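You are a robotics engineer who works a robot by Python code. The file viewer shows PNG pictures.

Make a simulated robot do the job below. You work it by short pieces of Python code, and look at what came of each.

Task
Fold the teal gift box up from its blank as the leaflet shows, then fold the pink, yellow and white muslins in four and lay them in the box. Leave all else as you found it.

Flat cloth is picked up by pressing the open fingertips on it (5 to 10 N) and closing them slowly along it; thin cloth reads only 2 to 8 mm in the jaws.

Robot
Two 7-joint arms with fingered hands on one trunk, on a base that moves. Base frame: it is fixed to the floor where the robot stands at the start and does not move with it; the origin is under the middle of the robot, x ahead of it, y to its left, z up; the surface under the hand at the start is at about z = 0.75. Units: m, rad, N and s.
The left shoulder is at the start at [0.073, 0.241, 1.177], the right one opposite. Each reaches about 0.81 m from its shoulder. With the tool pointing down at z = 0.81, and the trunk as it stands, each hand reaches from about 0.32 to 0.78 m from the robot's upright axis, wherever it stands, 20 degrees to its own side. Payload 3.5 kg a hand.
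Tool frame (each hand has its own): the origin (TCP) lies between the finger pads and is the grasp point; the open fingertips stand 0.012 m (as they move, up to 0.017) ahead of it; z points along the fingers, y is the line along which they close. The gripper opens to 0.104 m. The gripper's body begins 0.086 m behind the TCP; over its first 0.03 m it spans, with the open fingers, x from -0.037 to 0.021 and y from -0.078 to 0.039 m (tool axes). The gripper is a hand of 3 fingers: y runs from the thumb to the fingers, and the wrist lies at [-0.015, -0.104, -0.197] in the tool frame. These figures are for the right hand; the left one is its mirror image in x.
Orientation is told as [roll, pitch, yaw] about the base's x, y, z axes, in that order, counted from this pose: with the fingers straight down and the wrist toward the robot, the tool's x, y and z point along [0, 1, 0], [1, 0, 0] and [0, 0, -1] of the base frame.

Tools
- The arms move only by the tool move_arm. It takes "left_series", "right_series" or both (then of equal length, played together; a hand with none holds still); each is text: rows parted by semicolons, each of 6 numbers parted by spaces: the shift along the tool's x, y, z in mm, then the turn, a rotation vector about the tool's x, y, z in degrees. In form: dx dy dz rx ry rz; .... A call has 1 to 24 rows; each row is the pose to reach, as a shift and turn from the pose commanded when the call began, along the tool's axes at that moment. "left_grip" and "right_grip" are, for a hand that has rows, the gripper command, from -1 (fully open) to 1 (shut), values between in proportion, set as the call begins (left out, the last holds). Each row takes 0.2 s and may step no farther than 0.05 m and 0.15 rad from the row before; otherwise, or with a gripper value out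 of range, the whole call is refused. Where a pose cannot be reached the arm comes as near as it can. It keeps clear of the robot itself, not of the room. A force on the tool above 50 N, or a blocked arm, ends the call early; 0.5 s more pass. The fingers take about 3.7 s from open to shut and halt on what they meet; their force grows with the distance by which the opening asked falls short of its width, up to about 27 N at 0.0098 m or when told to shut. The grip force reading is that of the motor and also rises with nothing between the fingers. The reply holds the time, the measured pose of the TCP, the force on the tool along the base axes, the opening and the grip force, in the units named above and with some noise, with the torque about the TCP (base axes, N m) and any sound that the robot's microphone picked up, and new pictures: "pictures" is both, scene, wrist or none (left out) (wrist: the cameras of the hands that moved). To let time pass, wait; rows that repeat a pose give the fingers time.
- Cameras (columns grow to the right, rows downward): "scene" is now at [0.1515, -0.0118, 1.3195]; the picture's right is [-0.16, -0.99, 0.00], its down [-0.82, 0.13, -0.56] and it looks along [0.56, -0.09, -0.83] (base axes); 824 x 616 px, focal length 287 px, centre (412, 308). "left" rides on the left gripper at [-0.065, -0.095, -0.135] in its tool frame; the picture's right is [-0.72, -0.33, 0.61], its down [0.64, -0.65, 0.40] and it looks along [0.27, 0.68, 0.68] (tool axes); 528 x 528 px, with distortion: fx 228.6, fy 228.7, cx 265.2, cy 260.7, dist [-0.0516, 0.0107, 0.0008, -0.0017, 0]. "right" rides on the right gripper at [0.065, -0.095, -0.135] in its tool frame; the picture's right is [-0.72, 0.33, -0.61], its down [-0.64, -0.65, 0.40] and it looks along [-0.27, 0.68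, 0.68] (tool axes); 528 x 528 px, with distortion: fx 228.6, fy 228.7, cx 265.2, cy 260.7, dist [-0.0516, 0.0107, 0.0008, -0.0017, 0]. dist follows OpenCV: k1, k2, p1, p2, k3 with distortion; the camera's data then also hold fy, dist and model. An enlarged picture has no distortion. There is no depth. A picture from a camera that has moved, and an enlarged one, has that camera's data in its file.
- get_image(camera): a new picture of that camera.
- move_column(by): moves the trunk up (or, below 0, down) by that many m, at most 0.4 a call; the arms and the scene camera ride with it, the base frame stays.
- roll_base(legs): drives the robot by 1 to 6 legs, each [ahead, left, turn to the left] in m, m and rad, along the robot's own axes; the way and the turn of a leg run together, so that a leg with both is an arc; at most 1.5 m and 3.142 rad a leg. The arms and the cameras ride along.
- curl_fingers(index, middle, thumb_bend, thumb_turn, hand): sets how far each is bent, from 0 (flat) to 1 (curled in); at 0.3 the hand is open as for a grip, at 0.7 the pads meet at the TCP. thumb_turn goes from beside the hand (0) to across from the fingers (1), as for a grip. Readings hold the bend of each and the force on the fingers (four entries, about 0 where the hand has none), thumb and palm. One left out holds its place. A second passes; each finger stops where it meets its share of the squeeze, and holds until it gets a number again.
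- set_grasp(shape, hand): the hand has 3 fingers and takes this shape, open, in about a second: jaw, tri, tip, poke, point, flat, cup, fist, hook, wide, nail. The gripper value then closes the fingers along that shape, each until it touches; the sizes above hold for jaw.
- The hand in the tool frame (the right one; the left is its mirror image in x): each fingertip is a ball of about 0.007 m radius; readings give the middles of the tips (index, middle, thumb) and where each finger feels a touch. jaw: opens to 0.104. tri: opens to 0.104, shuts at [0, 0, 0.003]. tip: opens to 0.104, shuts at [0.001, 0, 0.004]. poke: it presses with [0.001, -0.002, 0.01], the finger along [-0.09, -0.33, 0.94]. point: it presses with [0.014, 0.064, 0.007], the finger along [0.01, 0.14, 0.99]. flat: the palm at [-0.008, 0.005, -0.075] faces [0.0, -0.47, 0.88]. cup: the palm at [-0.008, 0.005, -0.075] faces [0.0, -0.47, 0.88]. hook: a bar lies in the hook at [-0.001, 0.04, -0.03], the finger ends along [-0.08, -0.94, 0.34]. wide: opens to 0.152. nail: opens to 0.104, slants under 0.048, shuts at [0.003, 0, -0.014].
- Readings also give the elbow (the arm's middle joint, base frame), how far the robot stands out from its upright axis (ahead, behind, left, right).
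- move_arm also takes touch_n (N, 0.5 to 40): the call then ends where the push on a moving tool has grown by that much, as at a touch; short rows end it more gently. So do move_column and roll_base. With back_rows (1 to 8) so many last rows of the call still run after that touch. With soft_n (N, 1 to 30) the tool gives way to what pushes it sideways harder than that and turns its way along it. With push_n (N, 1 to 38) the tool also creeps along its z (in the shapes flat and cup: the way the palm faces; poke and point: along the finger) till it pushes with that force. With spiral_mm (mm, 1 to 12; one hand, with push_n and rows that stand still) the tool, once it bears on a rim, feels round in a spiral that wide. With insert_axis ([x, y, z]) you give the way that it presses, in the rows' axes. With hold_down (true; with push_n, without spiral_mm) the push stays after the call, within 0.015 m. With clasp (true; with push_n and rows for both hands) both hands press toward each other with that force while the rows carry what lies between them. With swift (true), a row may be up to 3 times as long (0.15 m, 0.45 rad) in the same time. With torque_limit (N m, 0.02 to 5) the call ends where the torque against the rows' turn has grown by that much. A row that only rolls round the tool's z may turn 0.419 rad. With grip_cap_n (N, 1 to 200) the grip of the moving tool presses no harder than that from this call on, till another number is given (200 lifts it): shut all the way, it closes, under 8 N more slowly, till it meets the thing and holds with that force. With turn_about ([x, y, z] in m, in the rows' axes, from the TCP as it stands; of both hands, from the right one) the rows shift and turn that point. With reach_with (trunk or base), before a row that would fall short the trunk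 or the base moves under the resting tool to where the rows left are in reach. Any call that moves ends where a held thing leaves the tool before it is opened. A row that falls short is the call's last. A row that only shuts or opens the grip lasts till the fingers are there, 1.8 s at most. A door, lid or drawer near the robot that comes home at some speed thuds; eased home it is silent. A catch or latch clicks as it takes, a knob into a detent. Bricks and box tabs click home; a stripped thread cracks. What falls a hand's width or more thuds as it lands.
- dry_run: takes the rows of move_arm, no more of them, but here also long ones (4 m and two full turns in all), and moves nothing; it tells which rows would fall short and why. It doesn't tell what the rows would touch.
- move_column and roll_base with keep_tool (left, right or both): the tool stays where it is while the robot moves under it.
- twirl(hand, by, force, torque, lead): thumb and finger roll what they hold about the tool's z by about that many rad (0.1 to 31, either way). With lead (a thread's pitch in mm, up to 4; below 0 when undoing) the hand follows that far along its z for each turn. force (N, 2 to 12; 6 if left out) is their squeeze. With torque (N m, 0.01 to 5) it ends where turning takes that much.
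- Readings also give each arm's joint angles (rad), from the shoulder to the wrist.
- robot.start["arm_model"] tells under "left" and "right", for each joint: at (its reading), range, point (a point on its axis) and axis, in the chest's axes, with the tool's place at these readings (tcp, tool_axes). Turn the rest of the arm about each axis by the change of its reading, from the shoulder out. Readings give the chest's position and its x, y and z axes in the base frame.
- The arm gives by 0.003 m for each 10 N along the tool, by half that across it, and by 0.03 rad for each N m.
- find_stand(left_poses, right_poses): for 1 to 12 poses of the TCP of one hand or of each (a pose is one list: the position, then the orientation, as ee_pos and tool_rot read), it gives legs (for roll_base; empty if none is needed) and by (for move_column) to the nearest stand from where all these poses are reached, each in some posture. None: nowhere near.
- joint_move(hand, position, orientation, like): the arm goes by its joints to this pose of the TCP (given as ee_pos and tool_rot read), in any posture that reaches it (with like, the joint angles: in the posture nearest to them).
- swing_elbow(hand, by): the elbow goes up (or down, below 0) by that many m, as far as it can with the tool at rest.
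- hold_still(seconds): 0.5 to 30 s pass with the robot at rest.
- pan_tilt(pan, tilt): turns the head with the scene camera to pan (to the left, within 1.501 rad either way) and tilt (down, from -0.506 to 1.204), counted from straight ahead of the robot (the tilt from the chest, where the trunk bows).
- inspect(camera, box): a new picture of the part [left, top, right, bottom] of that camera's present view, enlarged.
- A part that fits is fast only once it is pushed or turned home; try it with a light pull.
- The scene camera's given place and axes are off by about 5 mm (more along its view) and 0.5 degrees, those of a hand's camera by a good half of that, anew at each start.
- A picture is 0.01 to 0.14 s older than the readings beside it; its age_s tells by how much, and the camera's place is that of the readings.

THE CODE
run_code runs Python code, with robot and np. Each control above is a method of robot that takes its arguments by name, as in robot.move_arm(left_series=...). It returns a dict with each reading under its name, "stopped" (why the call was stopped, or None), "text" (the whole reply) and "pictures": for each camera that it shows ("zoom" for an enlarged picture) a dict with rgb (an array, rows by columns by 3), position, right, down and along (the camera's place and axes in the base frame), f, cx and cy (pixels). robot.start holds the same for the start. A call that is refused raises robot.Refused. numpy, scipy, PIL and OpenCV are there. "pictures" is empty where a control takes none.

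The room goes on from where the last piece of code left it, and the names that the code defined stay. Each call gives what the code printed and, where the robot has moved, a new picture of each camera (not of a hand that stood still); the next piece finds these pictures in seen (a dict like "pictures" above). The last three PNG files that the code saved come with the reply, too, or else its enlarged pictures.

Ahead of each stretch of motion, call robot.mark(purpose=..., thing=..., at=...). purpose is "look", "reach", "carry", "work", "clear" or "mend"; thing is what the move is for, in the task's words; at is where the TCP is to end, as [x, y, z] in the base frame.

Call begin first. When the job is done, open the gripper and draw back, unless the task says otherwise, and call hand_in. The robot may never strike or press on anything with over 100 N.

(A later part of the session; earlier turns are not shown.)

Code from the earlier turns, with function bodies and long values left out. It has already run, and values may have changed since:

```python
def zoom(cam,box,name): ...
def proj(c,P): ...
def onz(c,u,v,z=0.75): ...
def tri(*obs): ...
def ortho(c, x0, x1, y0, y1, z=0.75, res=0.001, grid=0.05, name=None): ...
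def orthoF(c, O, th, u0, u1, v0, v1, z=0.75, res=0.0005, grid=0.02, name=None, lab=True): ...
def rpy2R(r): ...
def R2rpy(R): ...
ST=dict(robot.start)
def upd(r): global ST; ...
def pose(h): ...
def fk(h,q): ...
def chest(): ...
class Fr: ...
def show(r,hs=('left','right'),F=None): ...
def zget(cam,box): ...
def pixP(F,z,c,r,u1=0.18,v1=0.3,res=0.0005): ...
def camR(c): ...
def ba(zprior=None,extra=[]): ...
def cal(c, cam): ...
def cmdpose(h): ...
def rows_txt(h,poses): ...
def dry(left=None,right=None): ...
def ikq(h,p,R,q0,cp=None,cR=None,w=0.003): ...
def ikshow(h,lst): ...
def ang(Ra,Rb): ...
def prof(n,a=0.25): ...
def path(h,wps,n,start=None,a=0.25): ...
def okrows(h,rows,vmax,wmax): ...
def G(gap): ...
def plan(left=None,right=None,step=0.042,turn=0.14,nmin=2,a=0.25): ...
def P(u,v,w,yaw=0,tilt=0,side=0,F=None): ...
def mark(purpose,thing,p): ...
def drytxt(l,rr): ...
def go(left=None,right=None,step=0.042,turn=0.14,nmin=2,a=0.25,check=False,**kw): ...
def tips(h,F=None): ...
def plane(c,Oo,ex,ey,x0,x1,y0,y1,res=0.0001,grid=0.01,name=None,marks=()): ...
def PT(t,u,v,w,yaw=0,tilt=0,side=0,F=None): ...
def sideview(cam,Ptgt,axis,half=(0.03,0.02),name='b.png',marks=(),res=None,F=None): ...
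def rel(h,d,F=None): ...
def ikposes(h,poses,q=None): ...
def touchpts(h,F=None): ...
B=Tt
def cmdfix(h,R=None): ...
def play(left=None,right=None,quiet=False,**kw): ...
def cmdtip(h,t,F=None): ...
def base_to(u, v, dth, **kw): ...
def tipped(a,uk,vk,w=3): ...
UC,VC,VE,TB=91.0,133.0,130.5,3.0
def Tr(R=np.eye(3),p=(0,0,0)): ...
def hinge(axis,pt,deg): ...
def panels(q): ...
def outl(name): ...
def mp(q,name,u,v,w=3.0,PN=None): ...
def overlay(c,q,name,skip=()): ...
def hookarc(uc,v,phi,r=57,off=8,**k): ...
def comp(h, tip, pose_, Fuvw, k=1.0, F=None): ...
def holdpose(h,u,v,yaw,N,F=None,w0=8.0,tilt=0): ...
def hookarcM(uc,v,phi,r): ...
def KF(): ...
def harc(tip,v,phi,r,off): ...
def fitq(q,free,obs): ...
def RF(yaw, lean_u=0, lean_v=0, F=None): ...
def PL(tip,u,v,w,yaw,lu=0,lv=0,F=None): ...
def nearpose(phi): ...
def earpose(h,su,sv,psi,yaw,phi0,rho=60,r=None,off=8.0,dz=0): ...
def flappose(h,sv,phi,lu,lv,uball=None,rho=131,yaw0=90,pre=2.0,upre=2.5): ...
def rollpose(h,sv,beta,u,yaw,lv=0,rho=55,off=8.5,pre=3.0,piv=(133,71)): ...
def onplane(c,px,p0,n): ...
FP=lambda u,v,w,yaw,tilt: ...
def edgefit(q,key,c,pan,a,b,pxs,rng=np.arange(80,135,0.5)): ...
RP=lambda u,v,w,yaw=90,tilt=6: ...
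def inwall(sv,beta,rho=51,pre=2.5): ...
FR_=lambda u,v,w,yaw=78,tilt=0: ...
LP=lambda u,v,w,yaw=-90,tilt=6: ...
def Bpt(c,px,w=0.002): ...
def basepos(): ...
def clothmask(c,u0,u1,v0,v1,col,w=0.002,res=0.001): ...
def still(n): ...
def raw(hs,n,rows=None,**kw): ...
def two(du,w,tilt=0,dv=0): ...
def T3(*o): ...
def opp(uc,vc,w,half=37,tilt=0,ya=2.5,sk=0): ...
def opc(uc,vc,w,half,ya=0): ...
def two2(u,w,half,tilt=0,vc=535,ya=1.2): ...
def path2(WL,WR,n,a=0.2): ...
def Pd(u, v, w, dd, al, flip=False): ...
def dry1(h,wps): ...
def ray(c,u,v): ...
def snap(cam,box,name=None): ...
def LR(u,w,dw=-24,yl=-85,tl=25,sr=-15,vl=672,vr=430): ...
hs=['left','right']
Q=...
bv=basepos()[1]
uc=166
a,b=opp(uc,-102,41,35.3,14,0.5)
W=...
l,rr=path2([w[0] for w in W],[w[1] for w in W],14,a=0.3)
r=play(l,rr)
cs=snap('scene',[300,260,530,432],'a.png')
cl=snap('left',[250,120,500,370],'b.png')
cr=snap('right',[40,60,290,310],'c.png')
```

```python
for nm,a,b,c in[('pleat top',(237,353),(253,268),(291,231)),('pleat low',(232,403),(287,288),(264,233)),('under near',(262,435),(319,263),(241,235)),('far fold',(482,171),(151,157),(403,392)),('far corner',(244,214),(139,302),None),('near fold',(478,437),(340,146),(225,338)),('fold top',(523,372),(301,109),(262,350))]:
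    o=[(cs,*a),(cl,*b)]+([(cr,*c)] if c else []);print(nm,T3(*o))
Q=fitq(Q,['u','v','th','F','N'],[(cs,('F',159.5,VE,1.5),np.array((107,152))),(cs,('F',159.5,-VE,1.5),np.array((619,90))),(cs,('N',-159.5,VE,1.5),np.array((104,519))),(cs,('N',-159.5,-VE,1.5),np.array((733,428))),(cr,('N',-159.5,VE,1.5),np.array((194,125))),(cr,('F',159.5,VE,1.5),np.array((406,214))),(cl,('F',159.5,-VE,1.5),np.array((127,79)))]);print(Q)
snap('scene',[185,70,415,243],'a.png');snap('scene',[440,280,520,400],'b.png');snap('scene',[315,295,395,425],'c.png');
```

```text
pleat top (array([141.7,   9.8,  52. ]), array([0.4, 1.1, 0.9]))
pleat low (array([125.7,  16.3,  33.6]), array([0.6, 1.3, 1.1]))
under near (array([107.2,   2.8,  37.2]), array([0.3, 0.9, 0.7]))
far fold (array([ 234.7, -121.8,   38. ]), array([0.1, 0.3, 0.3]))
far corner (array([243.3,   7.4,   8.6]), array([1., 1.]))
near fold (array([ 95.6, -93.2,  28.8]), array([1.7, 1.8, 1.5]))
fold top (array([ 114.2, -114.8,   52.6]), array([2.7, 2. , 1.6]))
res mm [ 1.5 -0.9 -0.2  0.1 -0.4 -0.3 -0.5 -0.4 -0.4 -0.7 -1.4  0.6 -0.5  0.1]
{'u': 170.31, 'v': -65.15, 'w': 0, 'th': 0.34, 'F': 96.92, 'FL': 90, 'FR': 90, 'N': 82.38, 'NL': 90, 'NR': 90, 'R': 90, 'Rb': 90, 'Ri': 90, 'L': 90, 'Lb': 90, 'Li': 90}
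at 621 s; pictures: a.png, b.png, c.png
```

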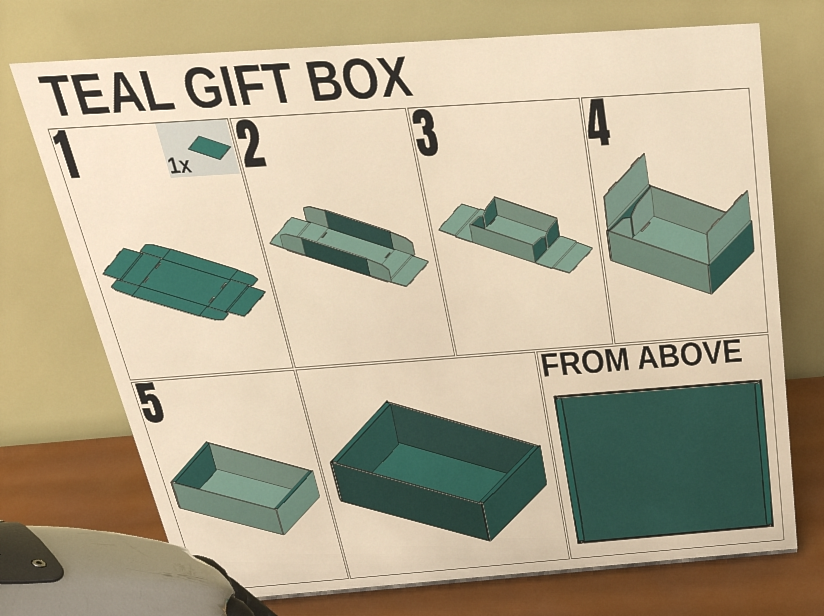

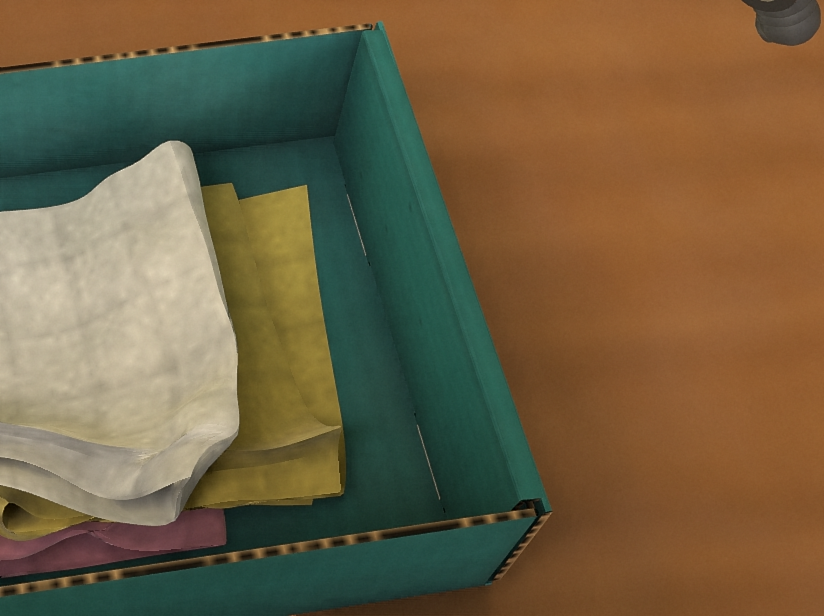

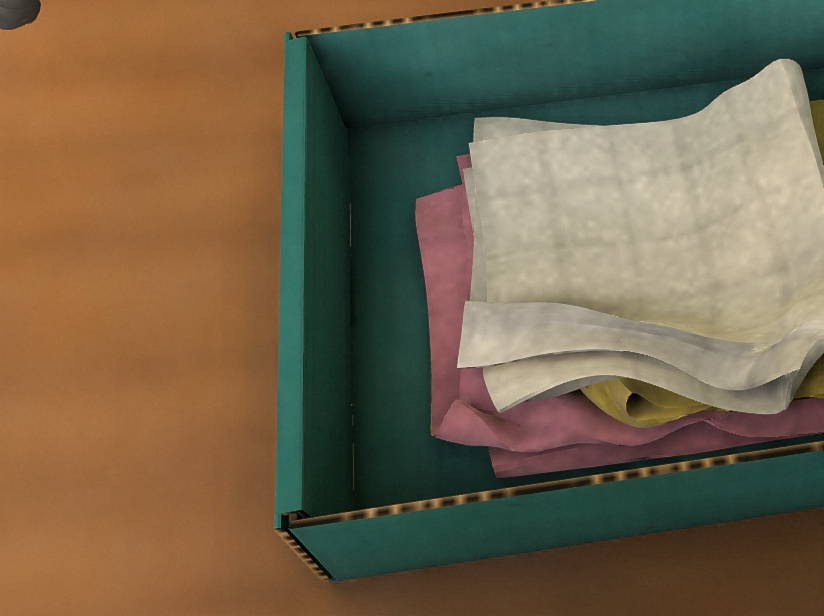

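```python
tl=P(130,190,230,-40);tr=P(110,-300,230,40)
mark('clear','gift box',tr)
l,rr=plan([tl],[tr],step=0.016,nmin=7)
assert 'every row is in reach' in drytxt(l,rr)
r=play(l,rr,left_grip=-1,right_grip=-1)
cs=snap('scene',[300,260,530,432],'a.png')
```

```text
Traceback (most recent call last):
  File "code247", line 4, in <module>
    assert 'every row is in reach' in drytxt(l,rr)
           ^^^^^^^^^^^^^^^^^^^^^^^^^^^^^^^^^^^^^^^
AssertionError
at 621 s; pictures: scene
```

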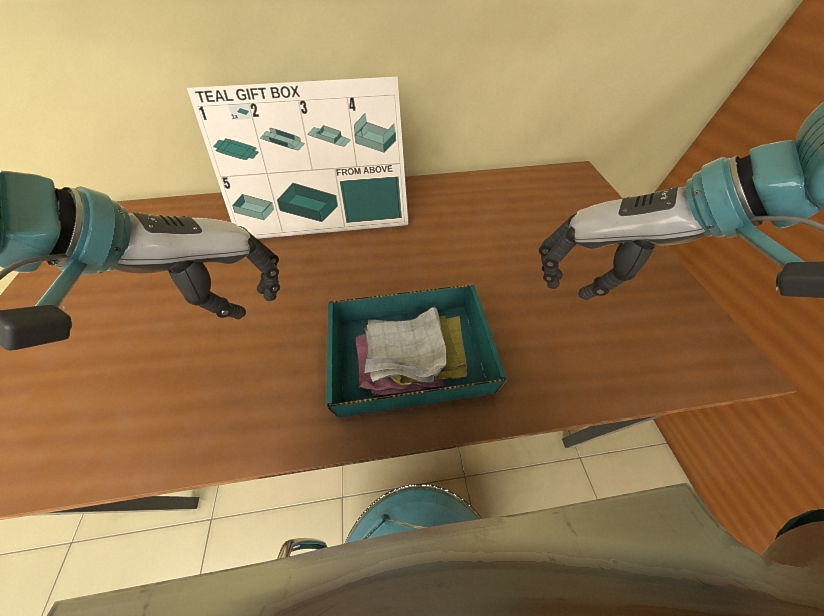

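```python
tl=P(170,185,235,-50);tr=P(150,-315,235,50)
mark('clear','gift box',tr)
l,rr=plan([tl],[tr],step=0.016,nmin=7)
print(drytxt(l,rr)[:300])
assert 'every row is in reach' in drytxt(l,rr)
r=play(l,rr,left_grip=-1,right_grip=-1)
cs=snap('scene',[300,260,530,432],'a.png')
```

```text
every row is in reach
left fingertips at the last pose, as now bent (base frame): [[0.484, 0.135, 0.981], [0.499, 0.14, 0.981], [0.475, 0.173, 0.983]]
right fingertips at the last pose, as now bent (base frame): [[0.31, -0.296, 0.981], [0.318, -0.311, 0.981], [0.279, -0.321, 0.982]]
t 622.5 stopped: None
  left uvw [170.7 185.2 234.7] yaw/tilt/side [-49.9   0.1  -0.2] F(uvw) [ 0.8 -0.2 -0.6] gap 0.1023 gf 0.0 ff [0.0, 0.0, 0.0, 0.0, 0.1, 0.0] elb [0.369, 0.519, 1.146]
  right uvw [ 149.  -315.3  235.3] yaw/tilt/side [50.2  0.2  0.2] F(uvw) [0.4 0.6 0.1] gap 0.0992 gf 0.1 ff [0.0, 0.0, 0.0, 0.0, 0.0, 0.0] elb [-0.04, -0.466, 1.106]
  > left joints allow a turn about the tool's z of: [3.316, -2.967]
  > right joints allow a turn about the tool's z of: [0.524, -3.142]
at 623 s; pictures: scene, right, left, a.png
```

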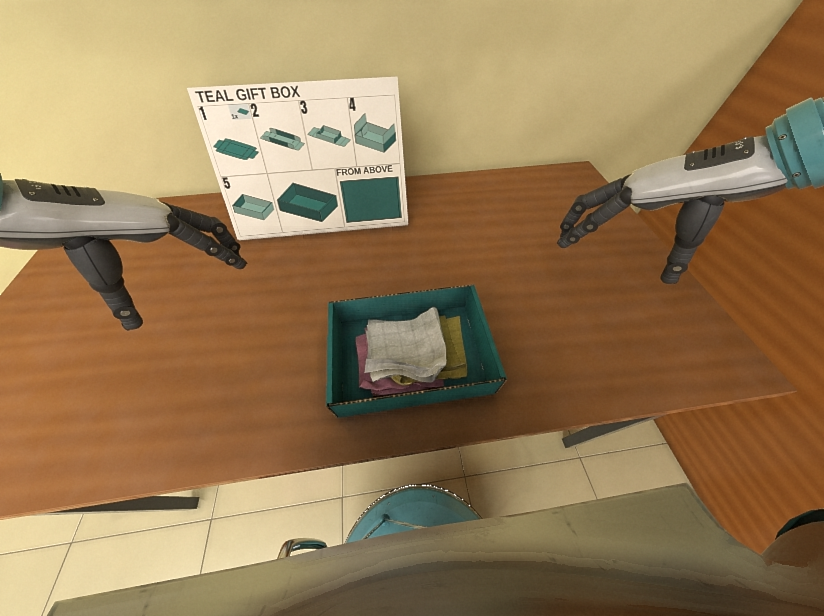

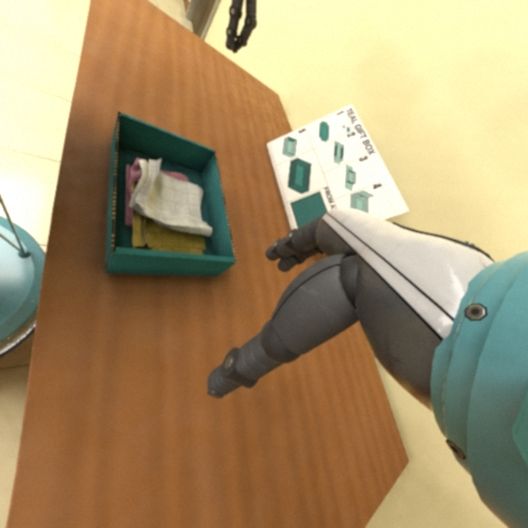

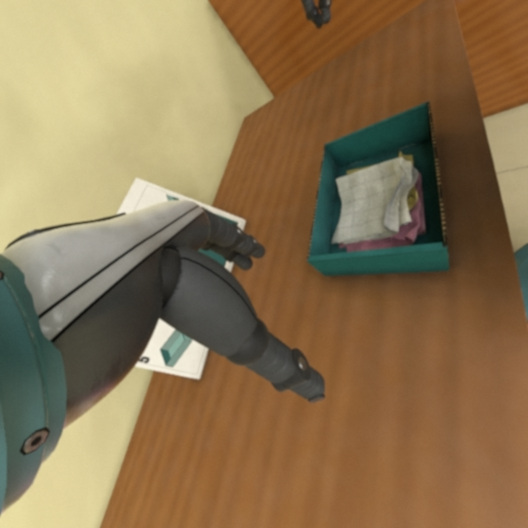

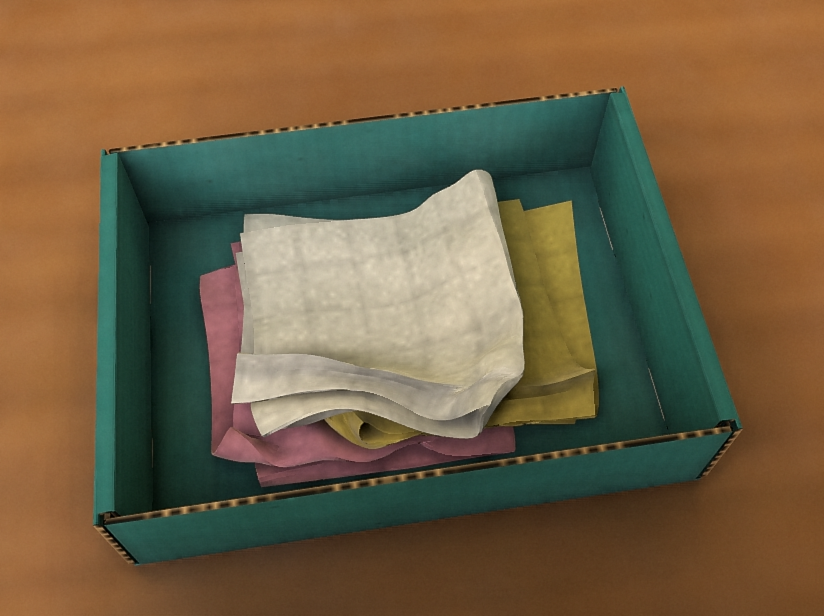

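Request:
hand_in()

```text
Handed in.
```

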